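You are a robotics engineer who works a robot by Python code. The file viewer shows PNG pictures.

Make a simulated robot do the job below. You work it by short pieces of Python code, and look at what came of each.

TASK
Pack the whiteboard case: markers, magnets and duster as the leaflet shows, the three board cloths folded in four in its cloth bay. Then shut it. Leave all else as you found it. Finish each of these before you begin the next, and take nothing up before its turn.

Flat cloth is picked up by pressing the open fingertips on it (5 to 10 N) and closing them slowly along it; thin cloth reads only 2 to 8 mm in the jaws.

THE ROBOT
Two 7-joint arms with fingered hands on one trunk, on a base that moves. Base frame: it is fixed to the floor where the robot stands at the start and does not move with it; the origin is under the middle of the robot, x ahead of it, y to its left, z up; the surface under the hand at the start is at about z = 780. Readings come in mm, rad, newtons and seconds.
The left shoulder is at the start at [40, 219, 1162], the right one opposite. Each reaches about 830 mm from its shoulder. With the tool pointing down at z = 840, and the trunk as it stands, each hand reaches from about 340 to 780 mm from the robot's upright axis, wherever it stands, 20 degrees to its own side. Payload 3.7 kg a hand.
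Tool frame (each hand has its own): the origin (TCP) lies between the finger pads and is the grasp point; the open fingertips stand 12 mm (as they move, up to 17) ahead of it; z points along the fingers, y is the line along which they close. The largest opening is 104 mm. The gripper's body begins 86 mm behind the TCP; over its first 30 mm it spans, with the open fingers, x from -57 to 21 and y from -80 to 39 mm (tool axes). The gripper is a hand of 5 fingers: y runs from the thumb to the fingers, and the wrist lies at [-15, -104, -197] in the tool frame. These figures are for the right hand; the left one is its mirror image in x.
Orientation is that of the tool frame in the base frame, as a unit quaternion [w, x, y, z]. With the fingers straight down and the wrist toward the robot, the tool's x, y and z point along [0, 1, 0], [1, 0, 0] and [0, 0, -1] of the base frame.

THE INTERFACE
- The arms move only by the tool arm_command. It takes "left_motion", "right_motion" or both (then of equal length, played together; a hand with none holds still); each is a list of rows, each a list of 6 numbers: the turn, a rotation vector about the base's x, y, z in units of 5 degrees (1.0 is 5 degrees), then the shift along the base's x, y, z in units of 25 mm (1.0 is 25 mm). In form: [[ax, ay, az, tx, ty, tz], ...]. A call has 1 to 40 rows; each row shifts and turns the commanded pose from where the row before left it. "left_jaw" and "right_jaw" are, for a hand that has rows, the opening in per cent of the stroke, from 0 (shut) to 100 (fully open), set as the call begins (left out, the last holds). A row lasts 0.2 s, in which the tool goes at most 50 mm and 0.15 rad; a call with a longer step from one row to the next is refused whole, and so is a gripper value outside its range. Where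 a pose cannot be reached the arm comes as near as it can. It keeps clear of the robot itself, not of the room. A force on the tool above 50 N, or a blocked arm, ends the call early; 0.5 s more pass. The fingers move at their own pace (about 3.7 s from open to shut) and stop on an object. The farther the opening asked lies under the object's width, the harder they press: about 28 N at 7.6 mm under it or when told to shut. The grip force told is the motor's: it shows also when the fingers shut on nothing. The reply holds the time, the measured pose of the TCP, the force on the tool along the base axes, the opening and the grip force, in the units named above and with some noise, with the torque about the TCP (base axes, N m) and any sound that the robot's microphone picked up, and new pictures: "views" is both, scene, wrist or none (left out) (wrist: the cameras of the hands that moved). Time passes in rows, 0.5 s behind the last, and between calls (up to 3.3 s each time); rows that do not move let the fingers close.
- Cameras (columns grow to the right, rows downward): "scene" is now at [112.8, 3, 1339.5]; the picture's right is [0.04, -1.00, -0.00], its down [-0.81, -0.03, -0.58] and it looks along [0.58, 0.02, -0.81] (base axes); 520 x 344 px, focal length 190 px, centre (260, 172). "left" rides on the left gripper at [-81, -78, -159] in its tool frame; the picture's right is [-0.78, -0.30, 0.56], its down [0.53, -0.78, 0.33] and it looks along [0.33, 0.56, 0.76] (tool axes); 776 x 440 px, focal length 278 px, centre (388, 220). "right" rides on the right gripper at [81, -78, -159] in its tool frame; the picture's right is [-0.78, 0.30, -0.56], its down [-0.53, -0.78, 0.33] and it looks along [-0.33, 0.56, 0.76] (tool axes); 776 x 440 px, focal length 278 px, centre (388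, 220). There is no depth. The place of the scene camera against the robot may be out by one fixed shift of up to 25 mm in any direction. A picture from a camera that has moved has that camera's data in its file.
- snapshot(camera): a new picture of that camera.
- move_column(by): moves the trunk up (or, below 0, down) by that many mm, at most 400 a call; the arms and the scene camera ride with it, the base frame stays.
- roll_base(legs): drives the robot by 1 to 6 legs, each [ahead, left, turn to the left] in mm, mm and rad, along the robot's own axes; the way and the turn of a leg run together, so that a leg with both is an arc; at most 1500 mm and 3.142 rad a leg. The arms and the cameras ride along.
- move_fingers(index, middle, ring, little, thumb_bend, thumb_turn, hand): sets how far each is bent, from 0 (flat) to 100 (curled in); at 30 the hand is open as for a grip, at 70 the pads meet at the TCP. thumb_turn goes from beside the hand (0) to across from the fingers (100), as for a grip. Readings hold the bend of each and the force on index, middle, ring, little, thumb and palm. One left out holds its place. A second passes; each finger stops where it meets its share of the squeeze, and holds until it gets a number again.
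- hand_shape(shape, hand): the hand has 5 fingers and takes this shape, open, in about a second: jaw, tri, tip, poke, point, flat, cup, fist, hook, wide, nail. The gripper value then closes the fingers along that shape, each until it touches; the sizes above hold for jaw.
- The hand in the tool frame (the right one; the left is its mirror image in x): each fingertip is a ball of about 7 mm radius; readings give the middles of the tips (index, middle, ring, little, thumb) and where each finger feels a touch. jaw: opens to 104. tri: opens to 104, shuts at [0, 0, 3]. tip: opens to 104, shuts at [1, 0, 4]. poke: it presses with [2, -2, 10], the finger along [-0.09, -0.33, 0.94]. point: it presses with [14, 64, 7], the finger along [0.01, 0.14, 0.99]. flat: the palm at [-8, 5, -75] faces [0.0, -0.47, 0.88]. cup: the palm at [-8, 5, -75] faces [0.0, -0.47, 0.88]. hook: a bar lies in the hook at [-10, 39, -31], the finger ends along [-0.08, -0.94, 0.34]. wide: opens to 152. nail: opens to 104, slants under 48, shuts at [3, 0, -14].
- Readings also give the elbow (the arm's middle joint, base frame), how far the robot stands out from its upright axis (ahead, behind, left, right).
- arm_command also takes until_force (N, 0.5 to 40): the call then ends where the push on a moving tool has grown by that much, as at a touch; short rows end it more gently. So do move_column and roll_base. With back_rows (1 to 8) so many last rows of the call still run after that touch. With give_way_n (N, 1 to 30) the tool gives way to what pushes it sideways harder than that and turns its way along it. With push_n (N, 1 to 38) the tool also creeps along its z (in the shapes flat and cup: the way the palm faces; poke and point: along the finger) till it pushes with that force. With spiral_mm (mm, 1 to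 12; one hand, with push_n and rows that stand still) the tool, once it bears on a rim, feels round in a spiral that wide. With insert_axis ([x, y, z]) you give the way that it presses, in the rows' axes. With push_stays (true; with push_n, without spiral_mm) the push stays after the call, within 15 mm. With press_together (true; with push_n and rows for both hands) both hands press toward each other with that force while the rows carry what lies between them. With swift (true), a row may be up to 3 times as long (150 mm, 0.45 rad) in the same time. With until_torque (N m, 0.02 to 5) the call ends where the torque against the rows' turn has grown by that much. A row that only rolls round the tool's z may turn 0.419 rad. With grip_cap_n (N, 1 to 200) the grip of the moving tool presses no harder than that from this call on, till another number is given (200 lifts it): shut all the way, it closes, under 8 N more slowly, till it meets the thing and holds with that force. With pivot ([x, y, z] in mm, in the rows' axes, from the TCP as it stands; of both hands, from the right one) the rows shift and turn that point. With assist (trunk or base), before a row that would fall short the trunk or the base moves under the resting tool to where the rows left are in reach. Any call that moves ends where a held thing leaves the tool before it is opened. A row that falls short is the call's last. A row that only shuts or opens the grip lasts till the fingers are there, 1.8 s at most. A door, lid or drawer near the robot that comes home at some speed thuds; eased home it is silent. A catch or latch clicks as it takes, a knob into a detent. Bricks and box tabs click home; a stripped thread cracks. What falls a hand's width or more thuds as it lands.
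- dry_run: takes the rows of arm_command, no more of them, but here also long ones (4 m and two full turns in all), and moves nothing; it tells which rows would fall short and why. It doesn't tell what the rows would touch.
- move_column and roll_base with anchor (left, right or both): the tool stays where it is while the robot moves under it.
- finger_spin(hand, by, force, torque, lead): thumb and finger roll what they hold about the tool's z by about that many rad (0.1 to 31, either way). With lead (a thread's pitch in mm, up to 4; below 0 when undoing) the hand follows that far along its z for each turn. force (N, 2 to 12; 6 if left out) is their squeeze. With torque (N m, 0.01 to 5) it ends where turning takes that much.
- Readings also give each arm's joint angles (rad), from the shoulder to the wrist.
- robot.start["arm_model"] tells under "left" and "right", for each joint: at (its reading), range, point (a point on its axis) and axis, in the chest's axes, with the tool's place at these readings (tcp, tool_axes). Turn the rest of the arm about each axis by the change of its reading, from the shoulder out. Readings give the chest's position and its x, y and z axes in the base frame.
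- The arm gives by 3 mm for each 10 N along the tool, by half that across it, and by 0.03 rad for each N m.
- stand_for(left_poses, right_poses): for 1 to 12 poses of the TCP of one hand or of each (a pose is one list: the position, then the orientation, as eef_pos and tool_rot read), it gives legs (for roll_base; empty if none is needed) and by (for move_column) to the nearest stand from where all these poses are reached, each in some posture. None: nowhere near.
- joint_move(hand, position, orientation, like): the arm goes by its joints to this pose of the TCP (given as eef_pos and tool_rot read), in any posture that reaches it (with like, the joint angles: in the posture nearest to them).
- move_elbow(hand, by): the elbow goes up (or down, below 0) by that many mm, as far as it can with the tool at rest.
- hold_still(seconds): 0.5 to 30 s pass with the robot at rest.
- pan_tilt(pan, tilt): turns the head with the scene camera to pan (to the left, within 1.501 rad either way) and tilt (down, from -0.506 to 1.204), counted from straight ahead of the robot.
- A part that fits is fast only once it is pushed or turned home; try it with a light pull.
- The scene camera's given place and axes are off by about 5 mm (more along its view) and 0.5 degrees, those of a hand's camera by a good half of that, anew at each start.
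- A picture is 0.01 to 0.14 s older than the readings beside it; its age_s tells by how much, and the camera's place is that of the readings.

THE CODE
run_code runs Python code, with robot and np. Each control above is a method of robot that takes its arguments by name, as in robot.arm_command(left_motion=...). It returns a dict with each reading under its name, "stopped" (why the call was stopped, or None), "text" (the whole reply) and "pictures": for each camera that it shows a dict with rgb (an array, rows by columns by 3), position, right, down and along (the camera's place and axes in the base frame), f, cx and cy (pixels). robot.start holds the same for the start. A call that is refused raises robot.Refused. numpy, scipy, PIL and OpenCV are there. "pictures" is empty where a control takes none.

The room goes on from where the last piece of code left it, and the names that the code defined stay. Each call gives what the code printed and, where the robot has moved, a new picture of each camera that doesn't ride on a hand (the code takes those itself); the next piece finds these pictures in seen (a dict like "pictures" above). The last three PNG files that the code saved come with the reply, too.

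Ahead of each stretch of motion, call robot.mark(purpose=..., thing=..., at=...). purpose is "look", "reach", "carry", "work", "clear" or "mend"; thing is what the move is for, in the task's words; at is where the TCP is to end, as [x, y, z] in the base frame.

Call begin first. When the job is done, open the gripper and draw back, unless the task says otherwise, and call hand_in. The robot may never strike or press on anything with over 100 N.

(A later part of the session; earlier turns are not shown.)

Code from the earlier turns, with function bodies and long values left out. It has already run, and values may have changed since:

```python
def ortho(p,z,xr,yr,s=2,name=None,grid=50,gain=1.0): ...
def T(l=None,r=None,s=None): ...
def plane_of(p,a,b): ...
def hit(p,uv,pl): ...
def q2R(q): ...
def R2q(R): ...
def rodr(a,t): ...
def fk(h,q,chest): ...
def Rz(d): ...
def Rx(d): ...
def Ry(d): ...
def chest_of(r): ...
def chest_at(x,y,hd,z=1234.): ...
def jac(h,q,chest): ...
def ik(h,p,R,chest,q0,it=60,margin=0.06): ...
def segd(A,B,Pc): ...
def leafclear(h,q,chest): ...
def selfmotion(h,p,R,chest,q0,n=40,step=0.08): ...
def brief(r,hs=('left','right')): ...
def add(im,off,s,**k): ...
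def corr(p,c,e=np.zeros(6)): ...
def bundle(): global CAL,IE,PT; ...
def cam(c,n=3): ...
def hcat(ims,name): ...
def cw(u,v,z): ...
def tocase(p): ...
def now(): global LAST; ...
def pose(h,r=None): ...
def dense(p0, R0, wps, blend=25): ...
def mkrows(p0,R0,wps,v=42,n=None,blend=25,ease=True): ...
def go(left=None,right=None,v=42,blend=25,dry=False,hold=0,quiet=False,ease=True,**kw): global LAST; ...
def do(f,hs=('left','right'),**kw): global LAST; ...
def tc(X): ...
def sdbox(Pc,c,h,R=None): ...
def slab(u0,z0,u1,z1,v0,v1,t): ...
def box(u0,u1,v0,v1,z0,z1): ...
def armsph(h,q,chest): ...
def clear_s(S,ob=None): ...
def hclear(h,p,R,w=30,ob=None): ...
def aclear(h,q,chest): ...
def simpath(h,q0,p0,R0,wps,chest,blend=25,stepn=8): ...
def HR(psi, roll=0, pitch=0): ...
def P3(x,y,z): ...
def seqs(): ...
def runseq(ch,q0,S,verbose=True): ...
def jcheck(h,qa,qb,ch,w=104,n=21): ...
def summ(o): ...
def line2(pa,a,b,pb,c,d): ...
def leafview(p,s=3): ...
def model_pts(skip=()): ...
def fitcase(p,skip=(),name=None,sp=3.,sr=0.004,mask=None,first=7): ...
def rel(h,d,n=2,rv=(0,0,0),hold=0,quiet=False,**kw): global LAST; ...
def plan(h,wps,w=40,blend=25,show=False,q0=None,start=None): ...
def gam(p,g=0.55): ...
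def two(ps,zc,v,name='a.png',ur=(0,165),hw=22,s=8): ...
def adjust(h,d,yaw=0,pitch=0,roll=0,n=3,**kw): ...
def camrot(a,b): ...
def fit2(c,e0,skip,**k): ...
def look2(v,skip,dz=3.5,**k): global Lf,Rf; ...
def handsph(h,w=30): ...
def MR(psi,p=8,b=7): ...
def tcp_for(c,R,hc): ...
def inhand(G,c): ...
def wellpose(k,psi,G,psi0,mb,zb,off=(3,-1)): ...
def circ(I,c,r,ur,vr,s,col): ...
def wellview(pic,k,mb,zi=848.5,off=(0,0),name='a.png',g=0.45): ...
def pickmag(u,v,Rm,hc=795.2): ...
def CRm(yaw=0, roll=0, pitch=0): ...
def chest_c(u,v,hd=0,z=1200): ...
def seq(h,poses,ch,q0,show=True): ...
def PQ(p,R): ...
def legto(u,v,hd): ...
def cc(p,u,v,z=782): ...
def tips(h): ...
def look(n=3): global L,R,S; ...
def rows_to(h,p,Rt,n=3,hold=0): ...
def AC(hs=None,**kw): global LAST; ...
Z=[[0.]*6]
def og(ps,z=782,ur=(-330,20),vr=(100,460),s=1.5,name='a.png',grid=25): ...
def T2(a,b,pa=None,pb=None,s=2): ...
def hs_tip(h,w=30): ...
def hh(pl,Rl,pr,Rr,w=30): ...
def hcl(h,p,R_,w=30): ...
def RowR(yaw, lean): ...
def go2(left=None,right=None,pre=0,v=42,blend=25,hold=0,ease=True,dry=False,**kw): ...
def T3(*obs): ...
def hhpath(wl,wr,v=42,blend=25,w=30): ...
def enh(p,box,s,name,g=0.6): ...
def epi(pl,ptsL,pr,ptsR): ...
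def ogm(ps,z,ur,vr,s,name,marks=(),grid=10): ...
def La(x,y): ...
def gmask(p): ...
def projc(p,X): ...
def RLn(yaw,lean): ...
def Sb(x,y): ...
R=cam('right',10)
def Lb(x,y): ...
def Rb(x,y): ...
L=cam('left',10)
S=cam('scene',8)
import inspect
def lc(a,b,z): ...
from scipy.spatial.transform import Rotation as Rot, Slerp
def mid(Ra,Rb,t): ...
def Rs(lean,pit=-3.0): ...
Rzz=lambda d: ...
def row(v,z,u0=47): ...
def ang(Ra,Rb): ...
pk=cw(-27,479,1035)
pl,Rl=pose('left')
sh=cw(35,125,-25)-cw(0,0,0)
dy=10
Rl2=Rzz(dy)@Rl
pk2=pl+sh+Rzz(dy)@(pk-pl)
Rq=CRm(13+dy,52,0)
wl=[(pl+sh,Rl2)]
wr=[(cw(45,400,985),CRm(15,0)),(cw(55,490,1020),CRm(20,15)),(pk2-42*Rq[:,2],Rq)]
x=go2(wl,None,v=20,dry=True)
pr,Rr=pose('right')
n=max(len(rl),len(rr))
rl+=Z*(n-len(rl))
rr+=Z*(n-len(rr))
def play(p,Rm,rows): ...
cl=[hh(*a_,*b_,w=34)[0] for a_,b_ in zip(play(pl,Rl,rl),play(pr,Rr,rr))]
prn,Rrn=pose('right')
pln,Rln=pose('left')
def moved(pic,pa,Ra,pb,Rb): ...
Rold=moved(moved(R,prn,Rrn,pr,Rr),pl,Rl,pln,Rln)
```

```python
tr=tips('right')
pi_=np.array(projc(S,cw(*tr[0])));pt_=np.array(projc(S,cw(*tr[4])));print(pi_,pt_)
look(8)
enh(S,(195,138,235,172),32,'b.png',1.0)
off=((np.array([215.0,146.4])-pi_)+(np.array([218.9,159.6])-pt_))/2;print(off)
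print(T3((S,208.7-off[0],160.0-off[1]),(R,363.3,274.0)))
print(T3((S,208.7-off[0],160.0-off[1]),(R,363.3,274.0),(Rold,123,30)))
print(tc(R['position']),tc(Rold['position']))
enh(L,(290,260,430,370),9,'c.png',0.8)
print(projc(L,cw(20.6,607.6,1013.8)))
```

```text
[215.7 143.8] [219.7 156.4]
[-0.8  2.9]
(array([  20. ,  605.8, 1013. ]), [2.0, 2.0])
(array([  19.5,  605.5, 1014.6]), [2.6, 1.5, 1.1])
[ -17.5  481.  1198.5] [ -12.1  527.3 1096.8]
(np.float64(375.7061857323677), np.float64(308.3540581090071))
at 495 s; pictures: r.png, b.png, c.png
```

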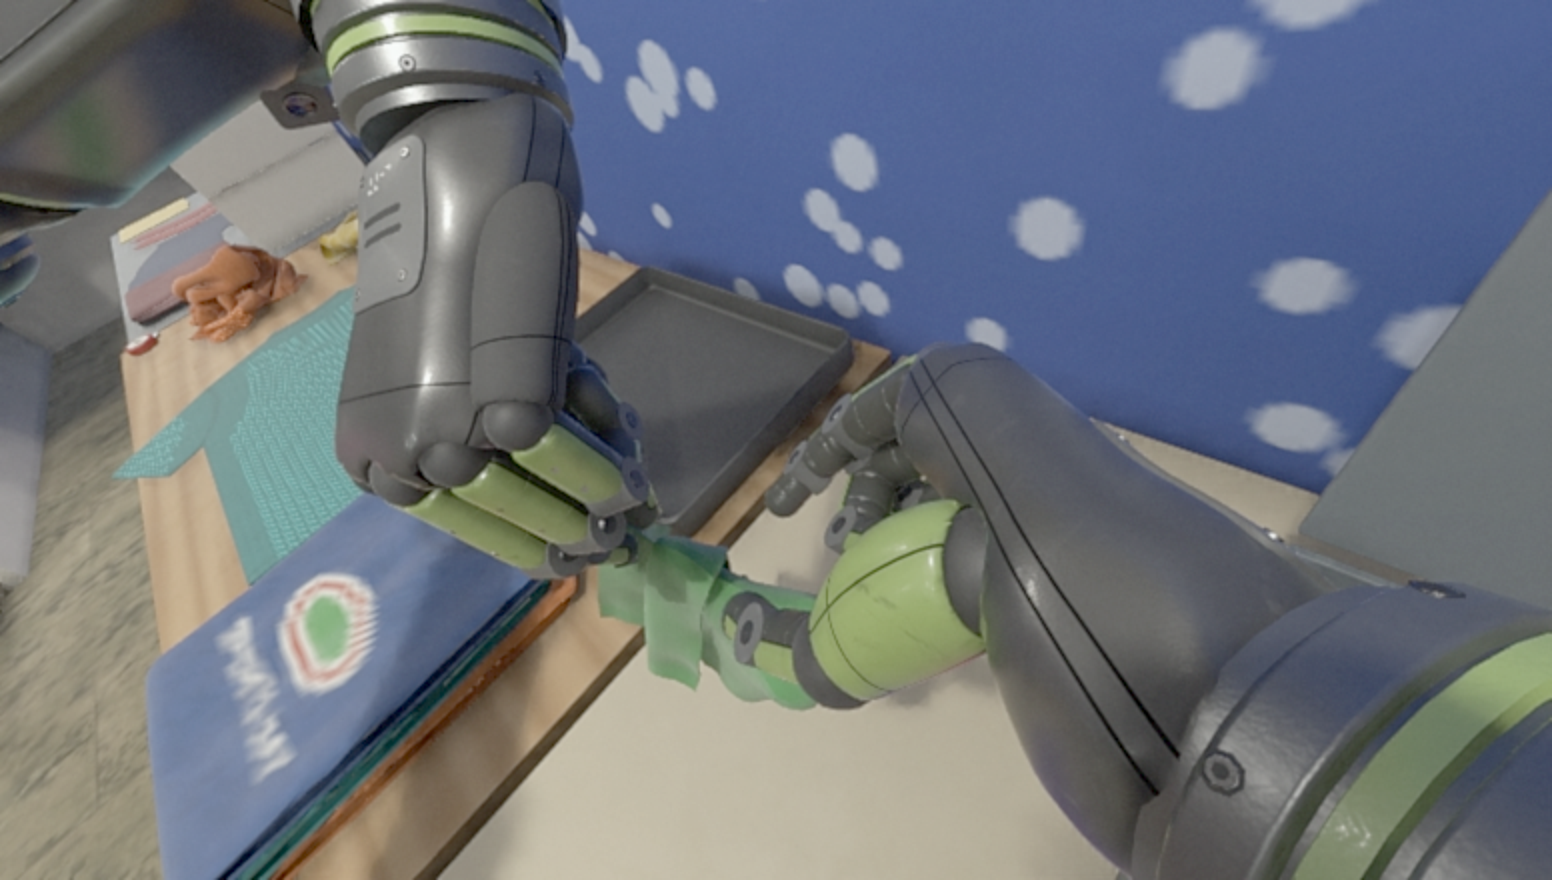

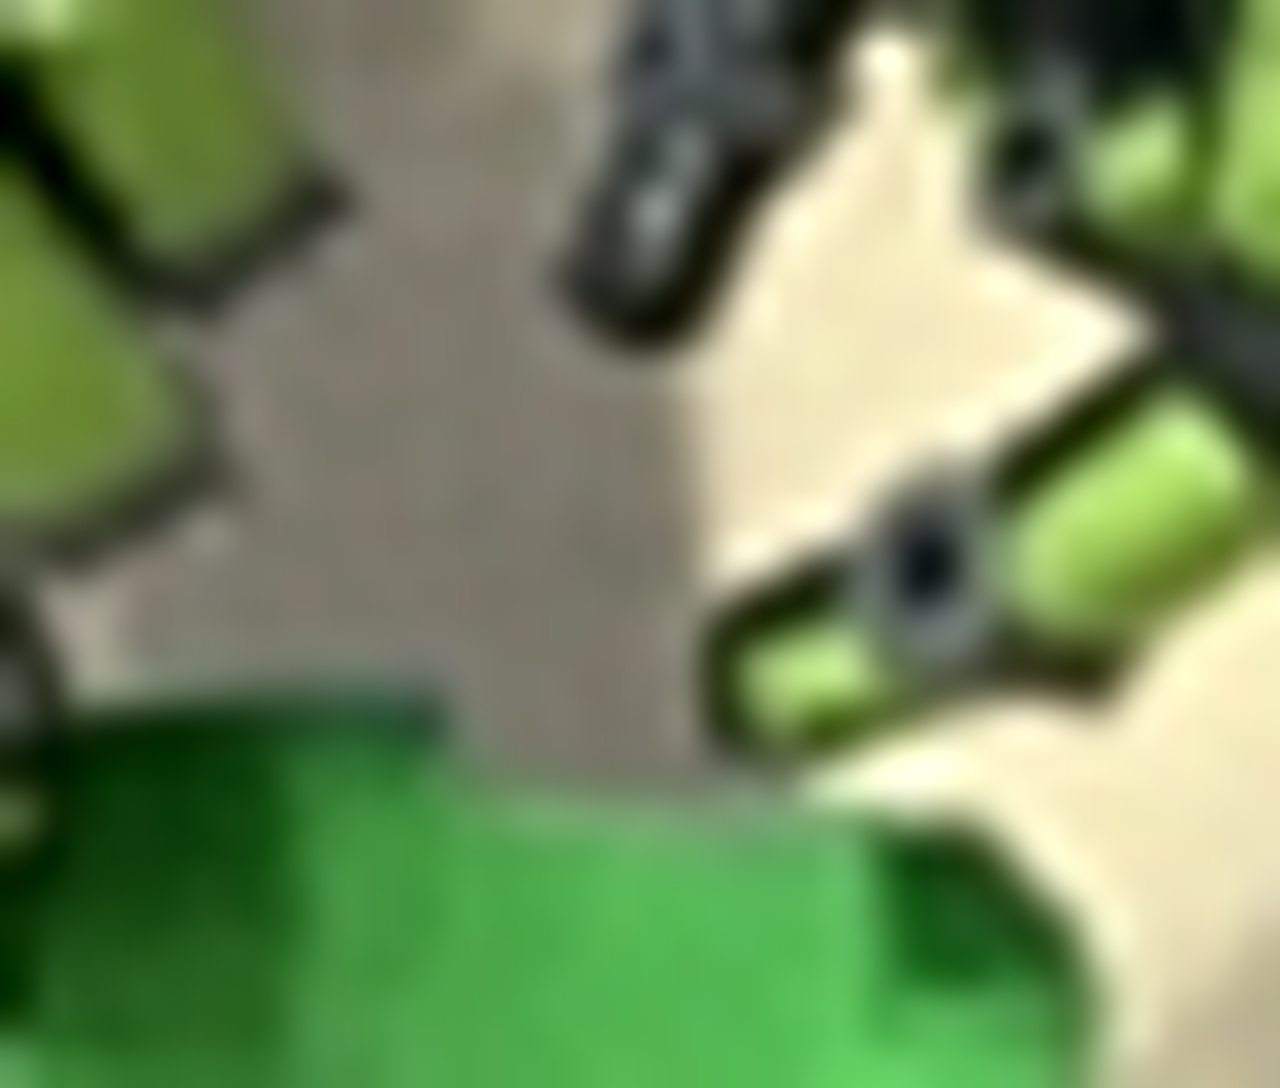

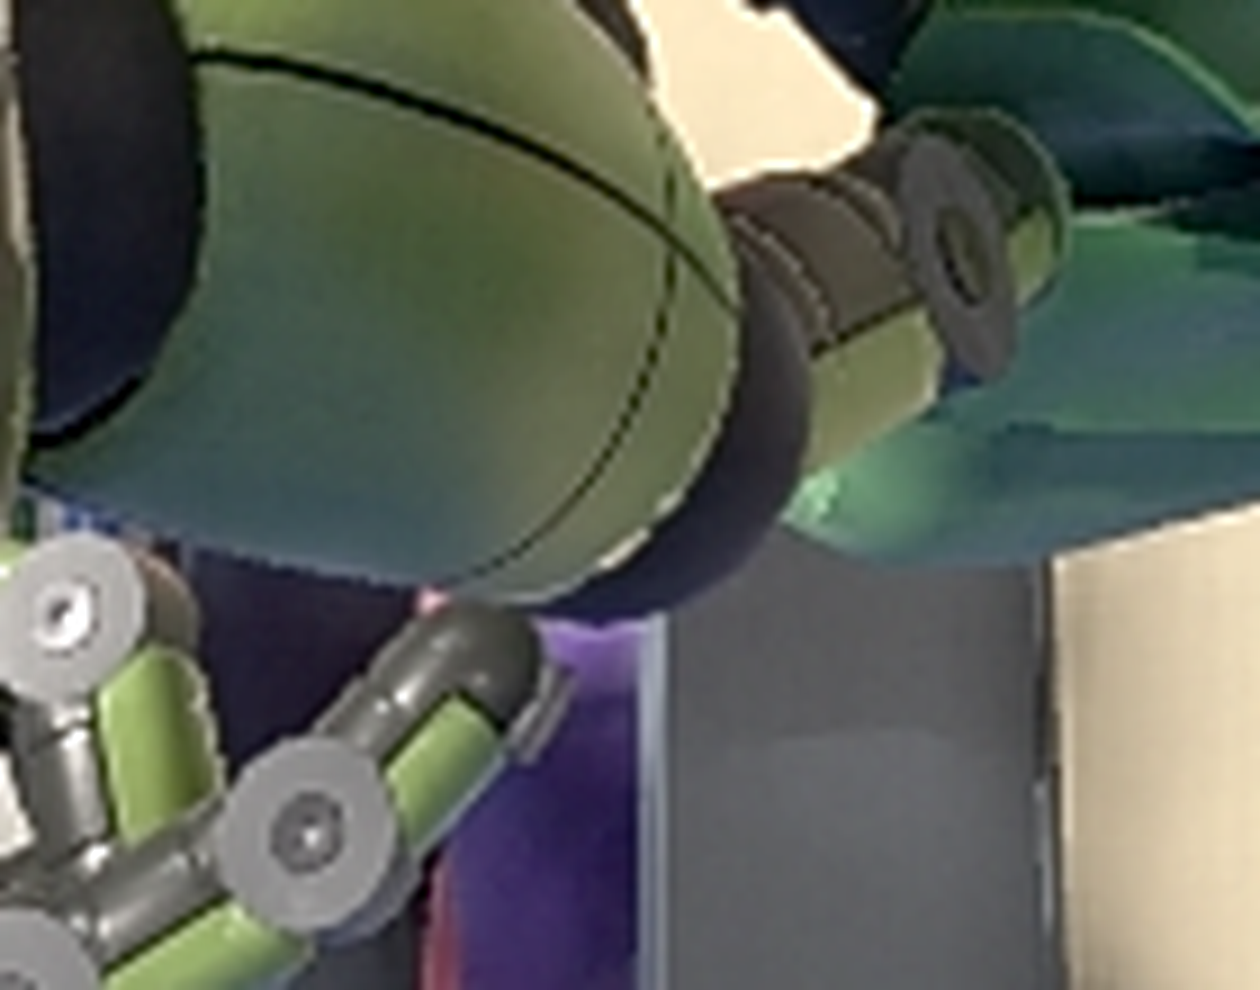

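```python
Bm=np.array([cw(1,0,0)-cw(0,0,0),cw(0,1,0)-cw(0,0,0),[0,0,1]]).T
dd=np.array([0.35,-0.74,-0.57]);dd/=np.linalg.norm(dd)
e1=np.cross([0,0,1],dd);e1/=np.linalg.norm(e1);e2=np.cross(dd,e1);print(e1,e2)
PK=np.array([20,606.5,1014.])
bis=0.74*e1+0.67*e2
def Rpk(phi,al):
    f=np.radians(phi);a_=np.radians(al)
    y=np.cos(f)*e1-np.sin(f)*e2;n_=np.sin(f)*e1+np.cos(f)*e2
    z=-np.cos(a_)*dd-np.sin(a_)*n_
    return Bm@np.array([np.cross(y,z),y,z]).T
tl_=[Rrn.T@(cw(*t)-prn) for t in tips('right')];print(np.round(tl_,1))
for phi,al in ((25,60),(35,50),(35,65),(45,55),(45,70)):
    Rq=Rpk(phi,al);P_=cw(*(PK-2.5*bis-2.5*dd))-Rq@np.array([1,0,4.])
    cen=PK-13.8*bis
    dm=[np.linalg.norm(np.cross(tc(P_+Rq@t)-cen,dd)) for t in tl_[1:4]]
    print(phi,al,np.degrees(ang(Rq,Rrn)).round(0),hh(pln,Rln,P_,Rq,w=22),np.round(dm,0))
    plan('right',[(P_-25*Rq[:,2],Rq),(P_,Rq)])
```

```text
[ 0.9  0.4 -0. ] [ 0.2 -0.5  0.8]
[[ -0.2  22.1   3.6]
 [ -8.7  -4.1 -47.2]
 [-25.4  -7.1 -55. ]
 [-36.6  -8.3 -62.5]
 [  0.3 -23.4   3.8]]
25 60 29.0 (17.0, 13, 16) [50. 48. 49.]
right fail 0 arm (75.0, 'leaf', 7) hand (141.9, 'lid', 0) @17/21 lim 0.61 j4 jump 0.06 min|q6| 0.73 q [1.13, 0.3, -1.19, 1.44, 1.86, -0.95, 0.76] elbow [ 476.  194. 1069.]
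35 50 42.0 (17.3, 13, 16) [44. 39. 38.]
right fail 0 arm (75.0, 'leaf', 7) hand (116.2, 'lid', 0) @24/28 lim 0.61 j4 jump 0.06 min|q6| 0.73 q [1.07, 0.24, -1.13, 1.28, 2.03, -1.08, 0.72] elbow [ 474.  212. 1053.]
35 65 37.0 (16.0, 13, 16) [53. 54. 56.]
right fail 0 arm (75.0, 'leaf', 7) hand (120.1, 'lid', 0) @21/25 lim 0.58 j2 jump 0.06 min|q6| 0.74 q [1.21, 0.18, -1.2, 1.24, 1.95, -1.18, 0.69] elbow [ 495.  227. 1090.]
45 55 49.0 (16.5, 13, 16) [48. 45. 45.]
right fail 0 arm (55.9, 'lid', 19) hand (94.7, 'lid', 0) @28/32 lim 0.50 j2 jump 0.06 min|q6| 0.74 q [1.16, 0.12, -1.16, 1.05, 2.08, -1.31, 0.68] elbow [ 495.  248. 1077.]
45 70 46.0 (15.5, 13, 16) [56. 58. 61.]
right fail 0 arm (56.9, 'lid', 19) hand (104.8, 'lid', 0) @26/31 lim 0.41 j2 jump 0.06 min|q6| 0.74 q [1.29, 0.04, -1.23, 0.96, 2.01, -1.42, 0.59] elbow [ 510.  273. 1113.]
at 495 s; pictures: none, as the robot has not moved
```

```python
Rq=Rpk(38,50);Pq=cw(*(PK-2.5*bis-2.5*dd))-Rq@np.array([0,0,4.])
wr=[(Pq-28*Rq[:,2],Rq),(Pq,Rq)]
print(hhpath([(pln,Rln)],wr))
robot.mark(purpose='mend',thing='green board cloth',at=[float(x) for x in Pq])
r=go2(None,wr,v=16,blend=10,right_jaw=20)
look(5)
tr=tips('right');print(tr[[0,4]],(tr[0]+tr[4])/2)
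print([np.round(projc(R,cw(*t)),1) for t in (tr[0],tr[4],PK)])
enh(R,(310,210,460,340),8,'a.png',0.8)
enh(S,(185,135,245,185),20,'b.png',1.0)
```

```text
[38.1, 39.2, 40.3, 41.6, 40.7, 40.1, 38.7, 26.4, 16.1]
t=499.0 stopped=None base=[189.1, 522.2, -0.114] chest=[192.6, 522.4, 1193.9]
 right pos=[627.4, 612.0, 1015.1] F=[2.4, 0.7, 0.5] w=18.5 gf=0.2 ff=[0.0, 0.1, 0.0, 0.0, 0.0, 0.0] elbow=[478.7, 216.9, 1057.9] q=[1.096, 0.216, -1.148, 1.246, 2.063, -1.122, 0.726]
 extra: {"right joints allow a turn about the tool's z of": [1.396, -1.396]}
[[  25.9  619.3 1006. ]
 [   8.2  596.3 1023.6]] [  17.1  607.8 1014.8]
[array([391.4, 254.4]), array([377.7, 296.9]), array([388.6, 272.6])]
at 500 s; pictures: scene, r.png, a.png, b.png
```

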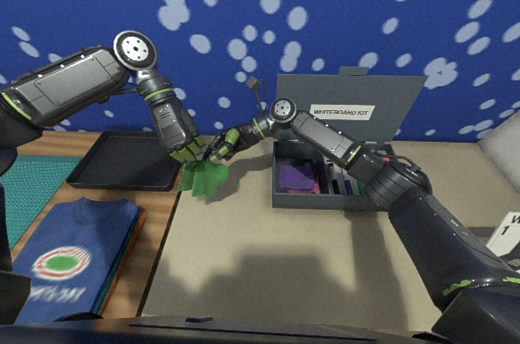

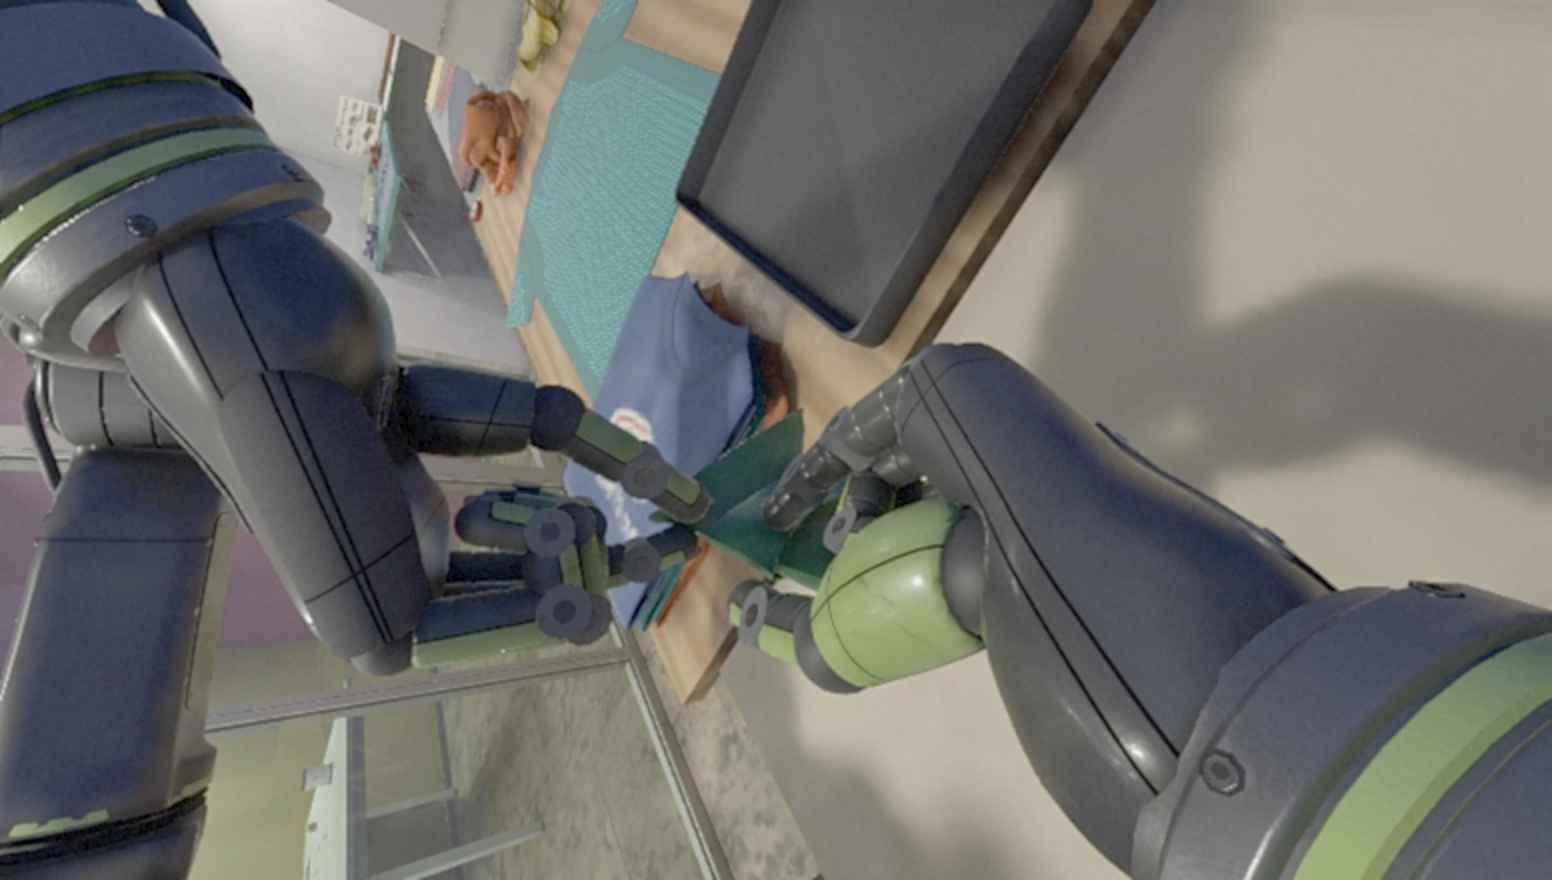

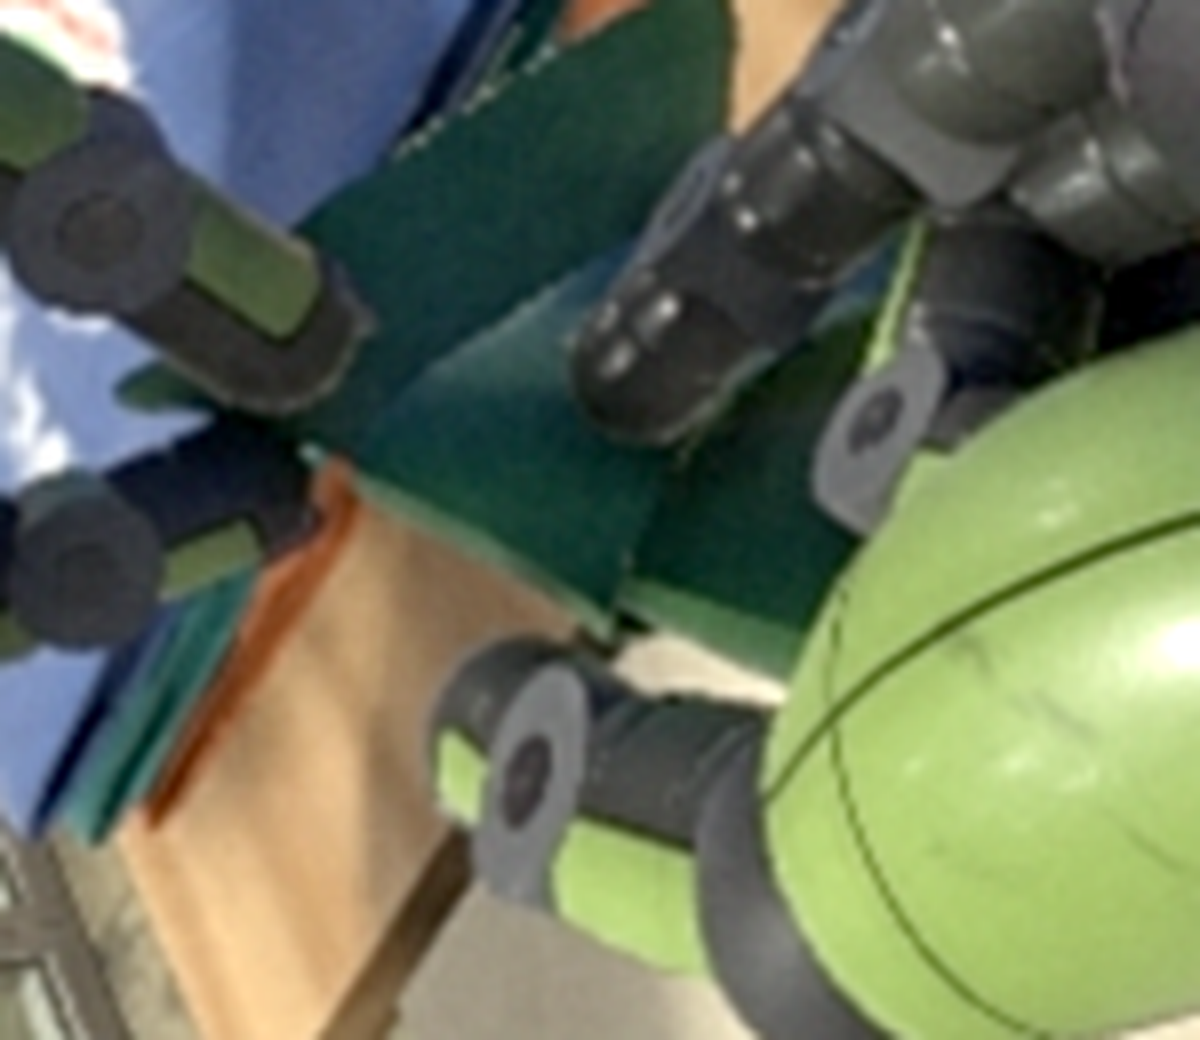

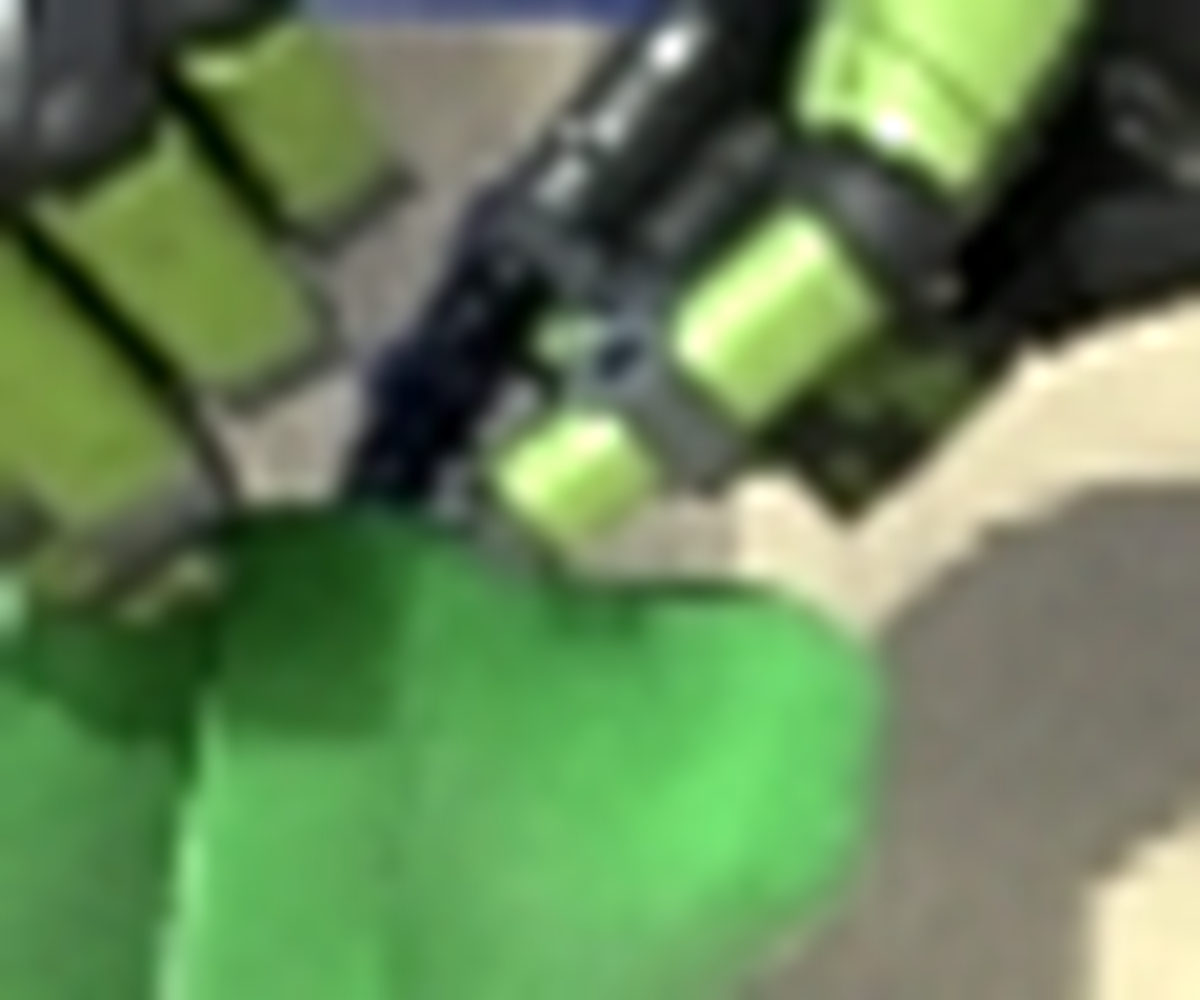

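```python
s_=Bm@(-3*dd)/25
r=AC(right_motion=[[0,0,0,*map(float,s_)]]+Z*5,right_jaw=0,grip_cap_n=5)
look(5)
tr=tips('right');print(tr[[0,4]],(tr[0]+tr[4])/2)
enh(R,(310,210,460,340),8,'a.png',0.8)
enh(S,(185,135,245,185),20,'b.png',1.0)
enh(L,(330,220,560,350),6,'c.png',0.8)
```

```text
t=501.5 stopped=None base=[189.2, 522.2, -0.114] chest=[192.6, 522.3, 1193.9]
 right pos=[626.9, 614.2, 1016.4] F=[2.6, 0.5, 0.0] w=0.0 gf=4.6 ff=[0.0, 0.1, 0.0, 0.1, 0.1, 0.0] elbow=[478.9, 217.8, 1059.2] q=[1.098, 0.213, -1.148, 1.25, 2.059, -1.119, 0.733]
 extra: {'left_mean force': [0.2, 0.45, -0.39], 'right_mean force': [2.54, 0.48, 0.08], "right joints allow a turn about the tool's z of": [1.396, -1.396]}
[[  18.1  612.5 1016.8]
 [  10.8  605.6 1019.5]] [  14.5  609.1 1018.1]
at 513 s; pictures: scene, a.png, b.png, c.png
```

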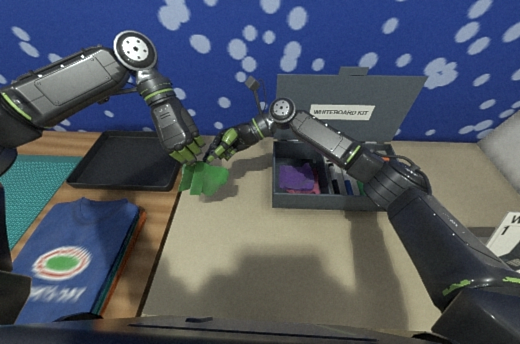

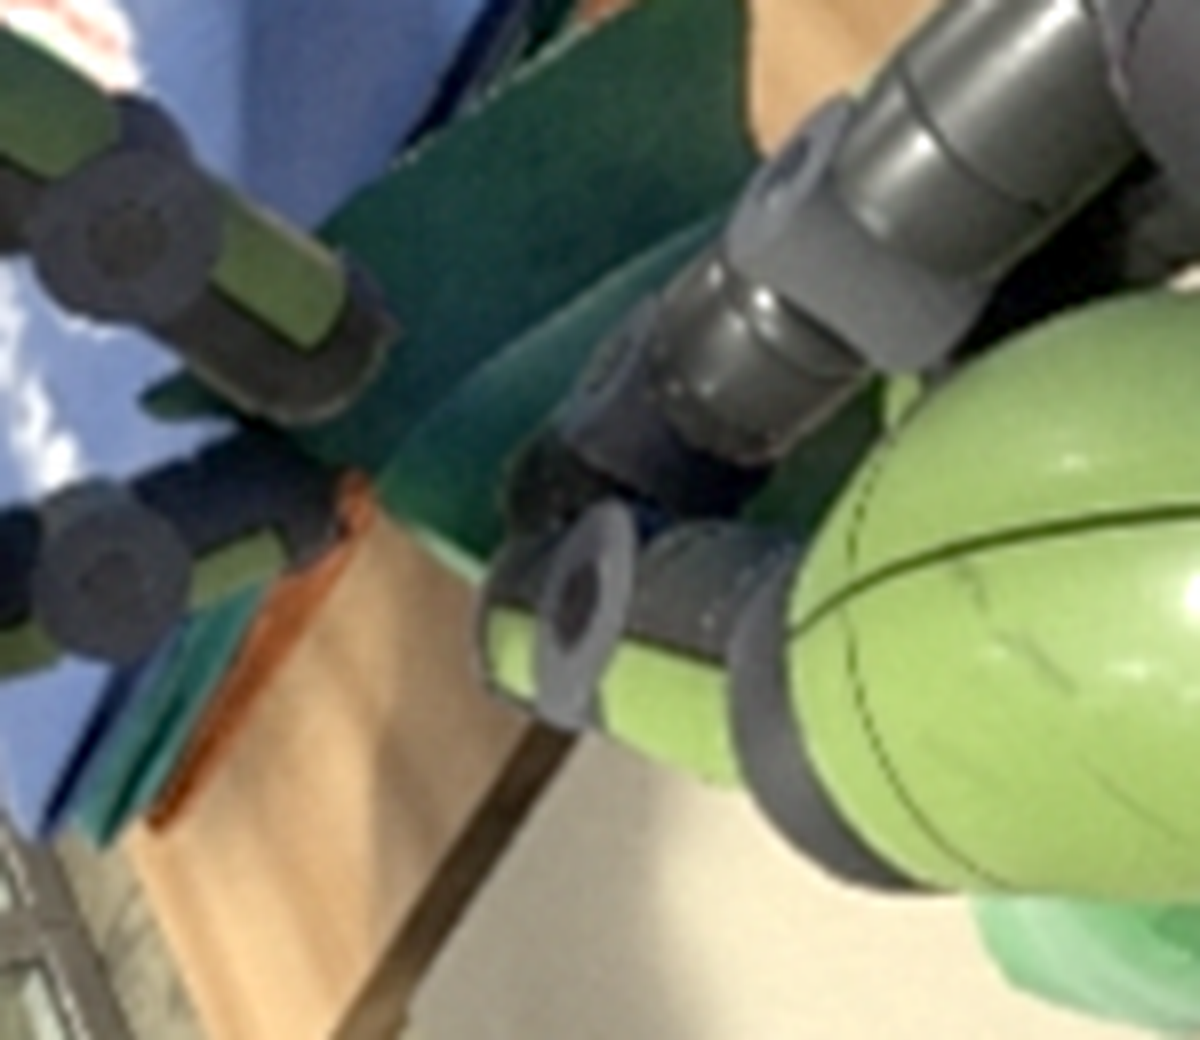

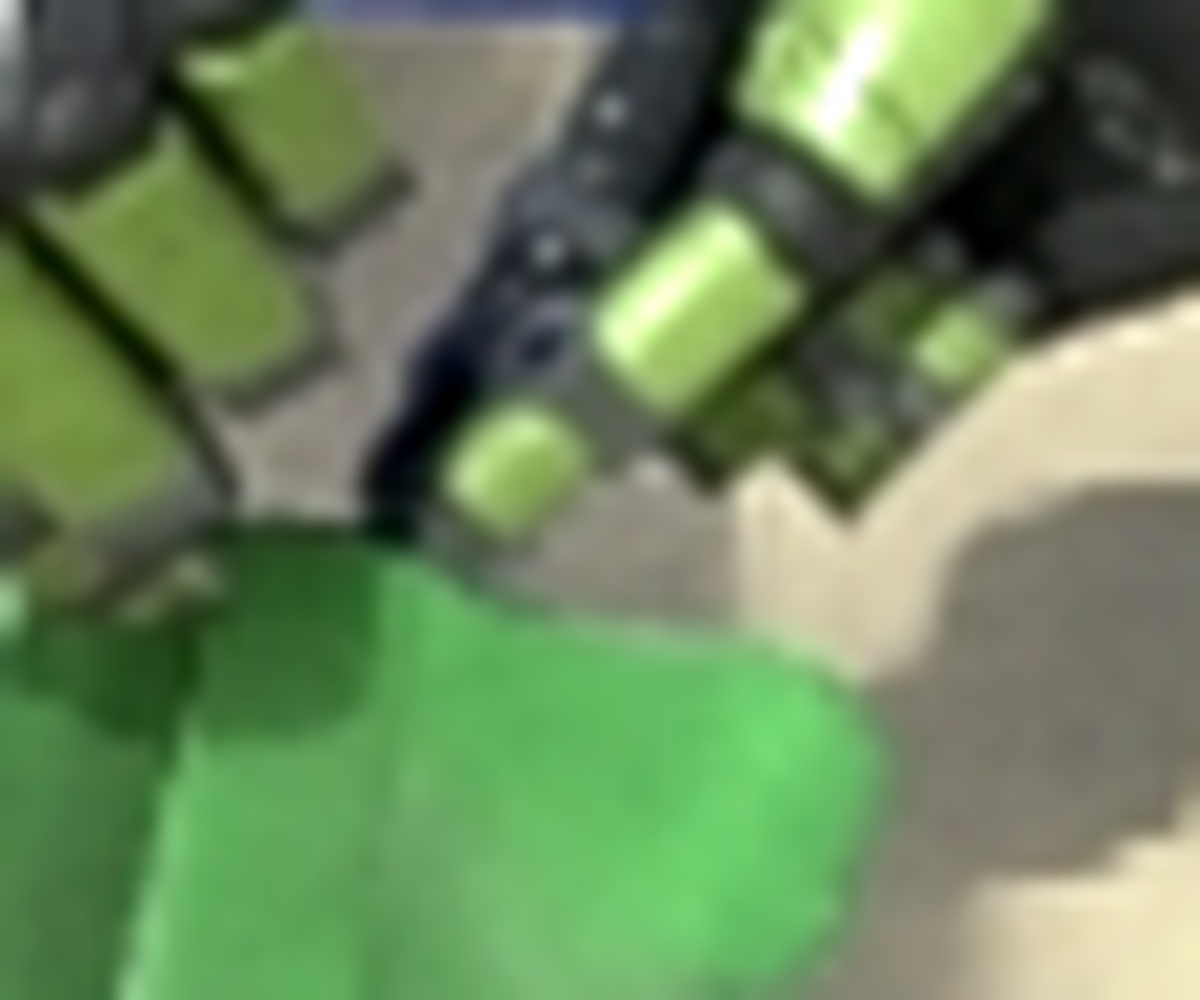

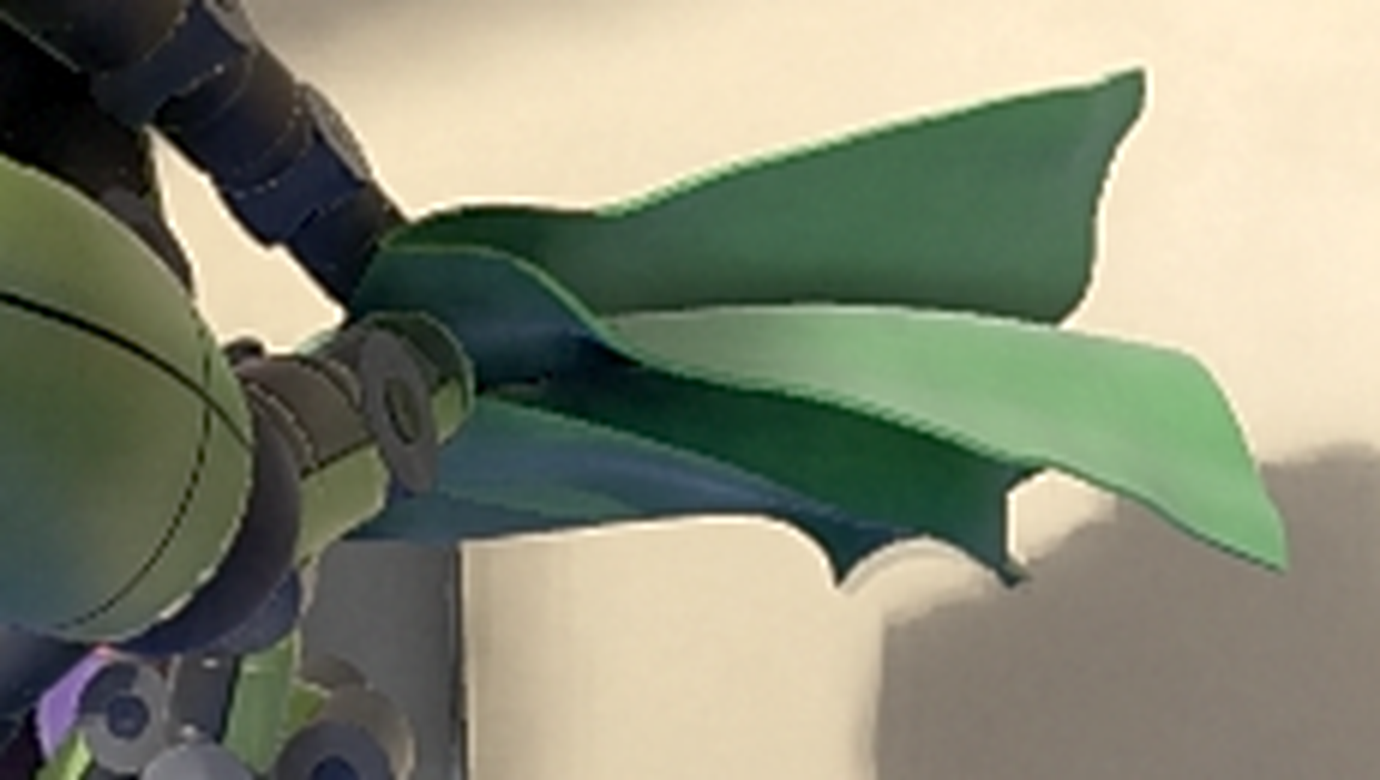

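```python
pr,Rr=pose('right')
r=go2(None,[(pr-22*Rr[:,2],Rr)],v=8)
look(5)
enh(R,(290,190,460,340),7,'a.png',0.7)
enh(S,(175,135,245,200),16,'b.png',1.0)
```

```text
t=516.3 stopped=None base=[189.2, 522.2, -0.114] chest=[192.6, 522.2, 1193.9]
 right pos=[643.1, 599.7, 1020.0] F=[2.4, 0.8, 0.2] w=0.0 gf=2.8 ff=[0.0, 0.0, 0.0, 0.1, 0.0, 0.0] elbow=[482.0, 219.0, 1064.0] q=[1.115, 0.209, -1.124, 1.175, 2.08, -1.176, 0.688]
 extra: {"right joints allow a turn about the tool's z of": [1.222, -1.222]}
at 527 s; pictures: scene, r.png, a.png, b.png
```

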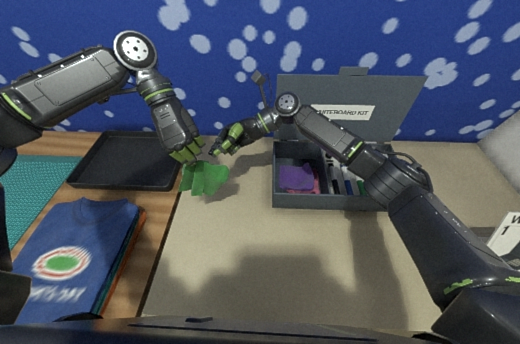

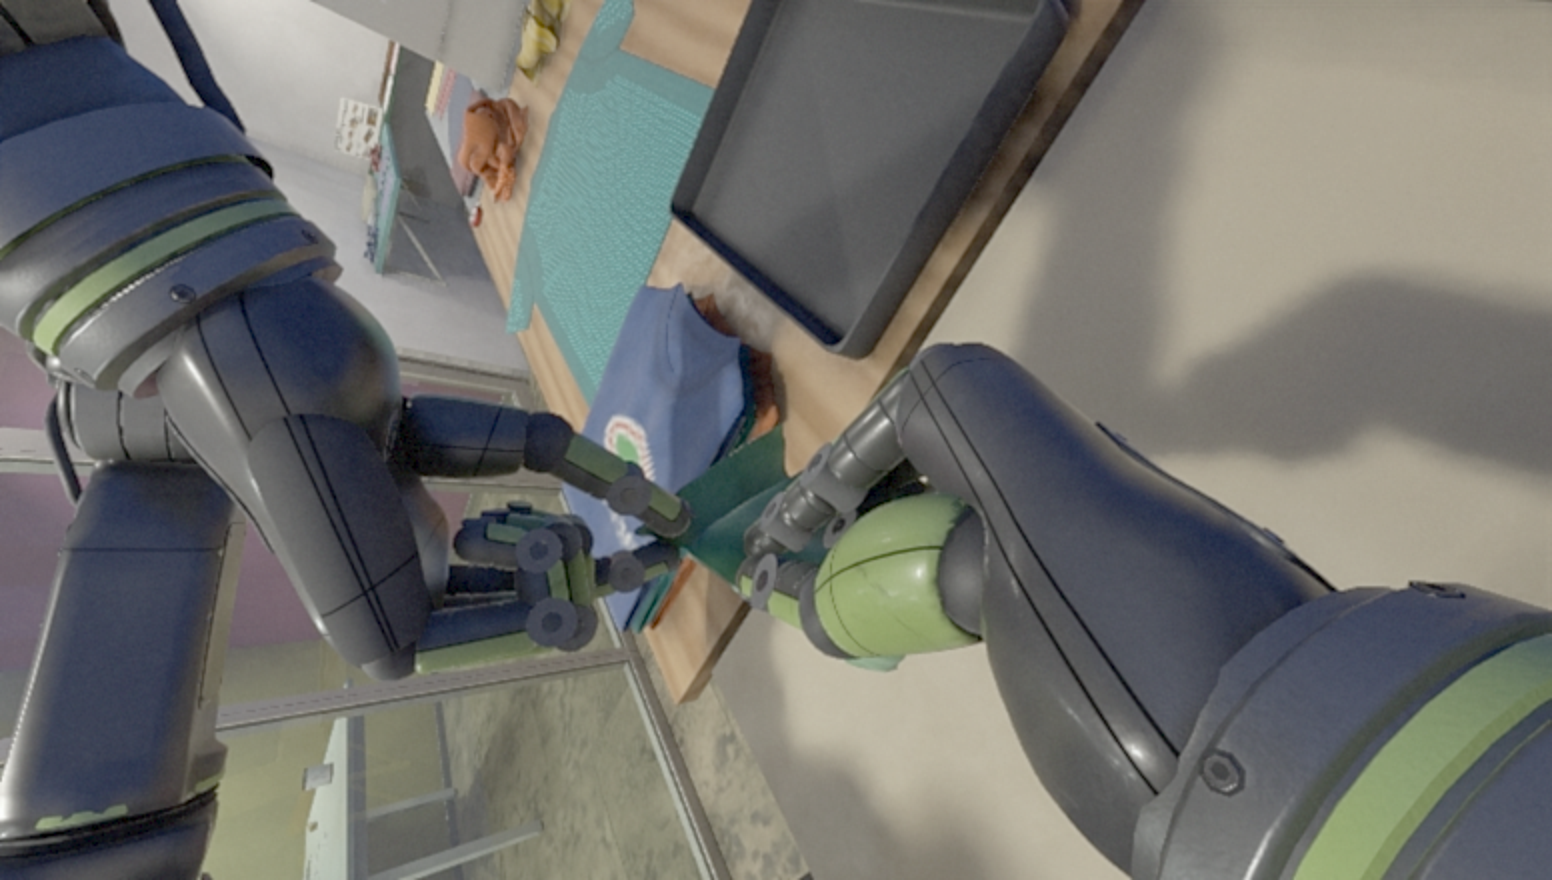

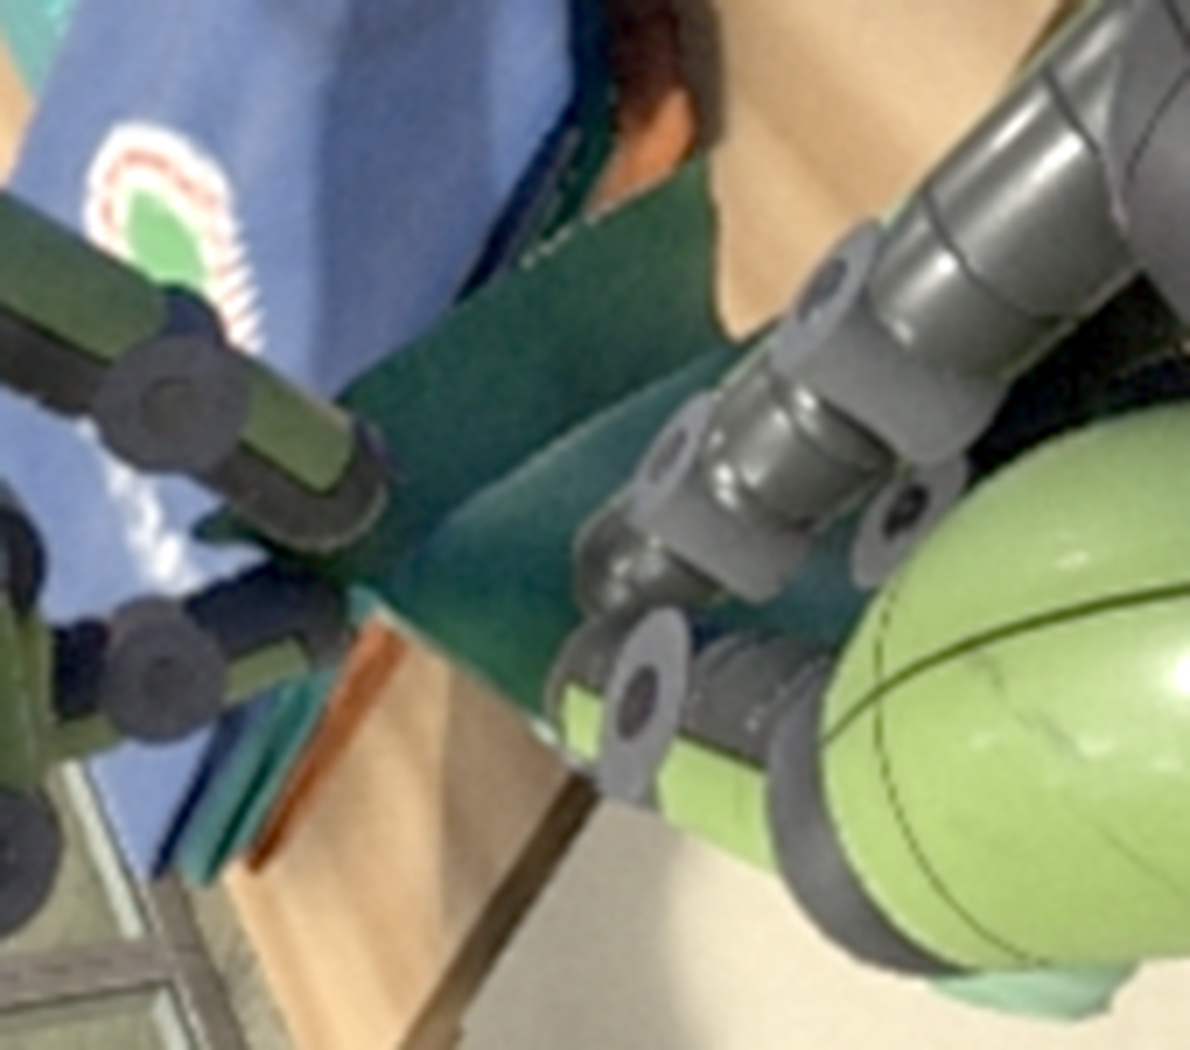

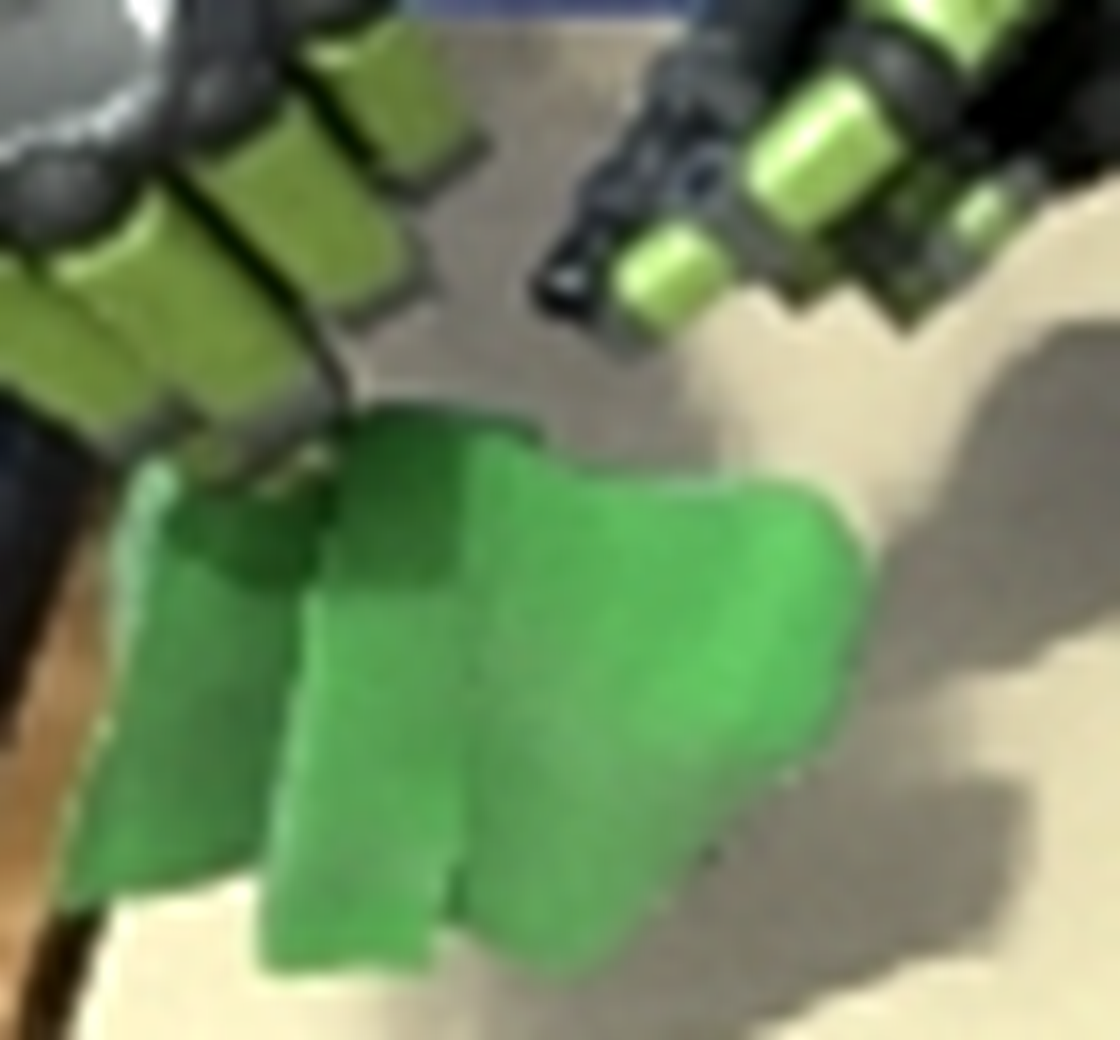

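```python
look(3)
enh(L,(390,220,560,340),8,'c.png',0.8)
def rayc(p,px,py):
    d_=np.array(p['along'])+np.array(p['right'])*(px-p['cx'])/p['f']+np.array(p['down'])*(py-p['cy'])/p['f']
    o=tc(p['position']);return o,Bm.T@(d_/np.linalg.norm(d_))
def onsph(p,px,py,c,r_):
    o,d_=rayc(p,px,py);b_=d_@(c-o);q_=b_**2-(np.linalg.norm(c-o)**2-r_**2)
    return o+d_*(b_+np.sqrt(max(q_,0)))
Rprev=moved(R,*pose('right'),prn,Rrn)
print('near hem corner',T3((Rprev,348,345),(S,204.3+0.8,194.6-2.9)))
print('near hem fold end',T3((Rprev,324.5,334.5),(S,193.0+0.8,195.8-2.9)))
print('near inner corner',T3((Rprev,300.5,308),(S,178.8+0.8,191.2-2.9)),T3((L,520,232.5),(S,178.8+0.8,191.2-2.9)))
print(tc(R['position']),tc(L['position']))
```

```text
near hem corner (array([-28.4, 629.5, 916.5]), [0.7, 0.7])
near hem fold end (array([-36.6, 657.7, 921.5]), [0.1, 0.1])
near inner corner (array([-33.5, 692.5, 939.1]), [0.1, 0.1]) (array([-34.5, 696. , 936.9]), [3.3, 3.3])
[ 135.7  491.9 1151. ] [  26.3  774.9 1168.7]
at 535 s; pictures: l.png, r.png, c.png
```

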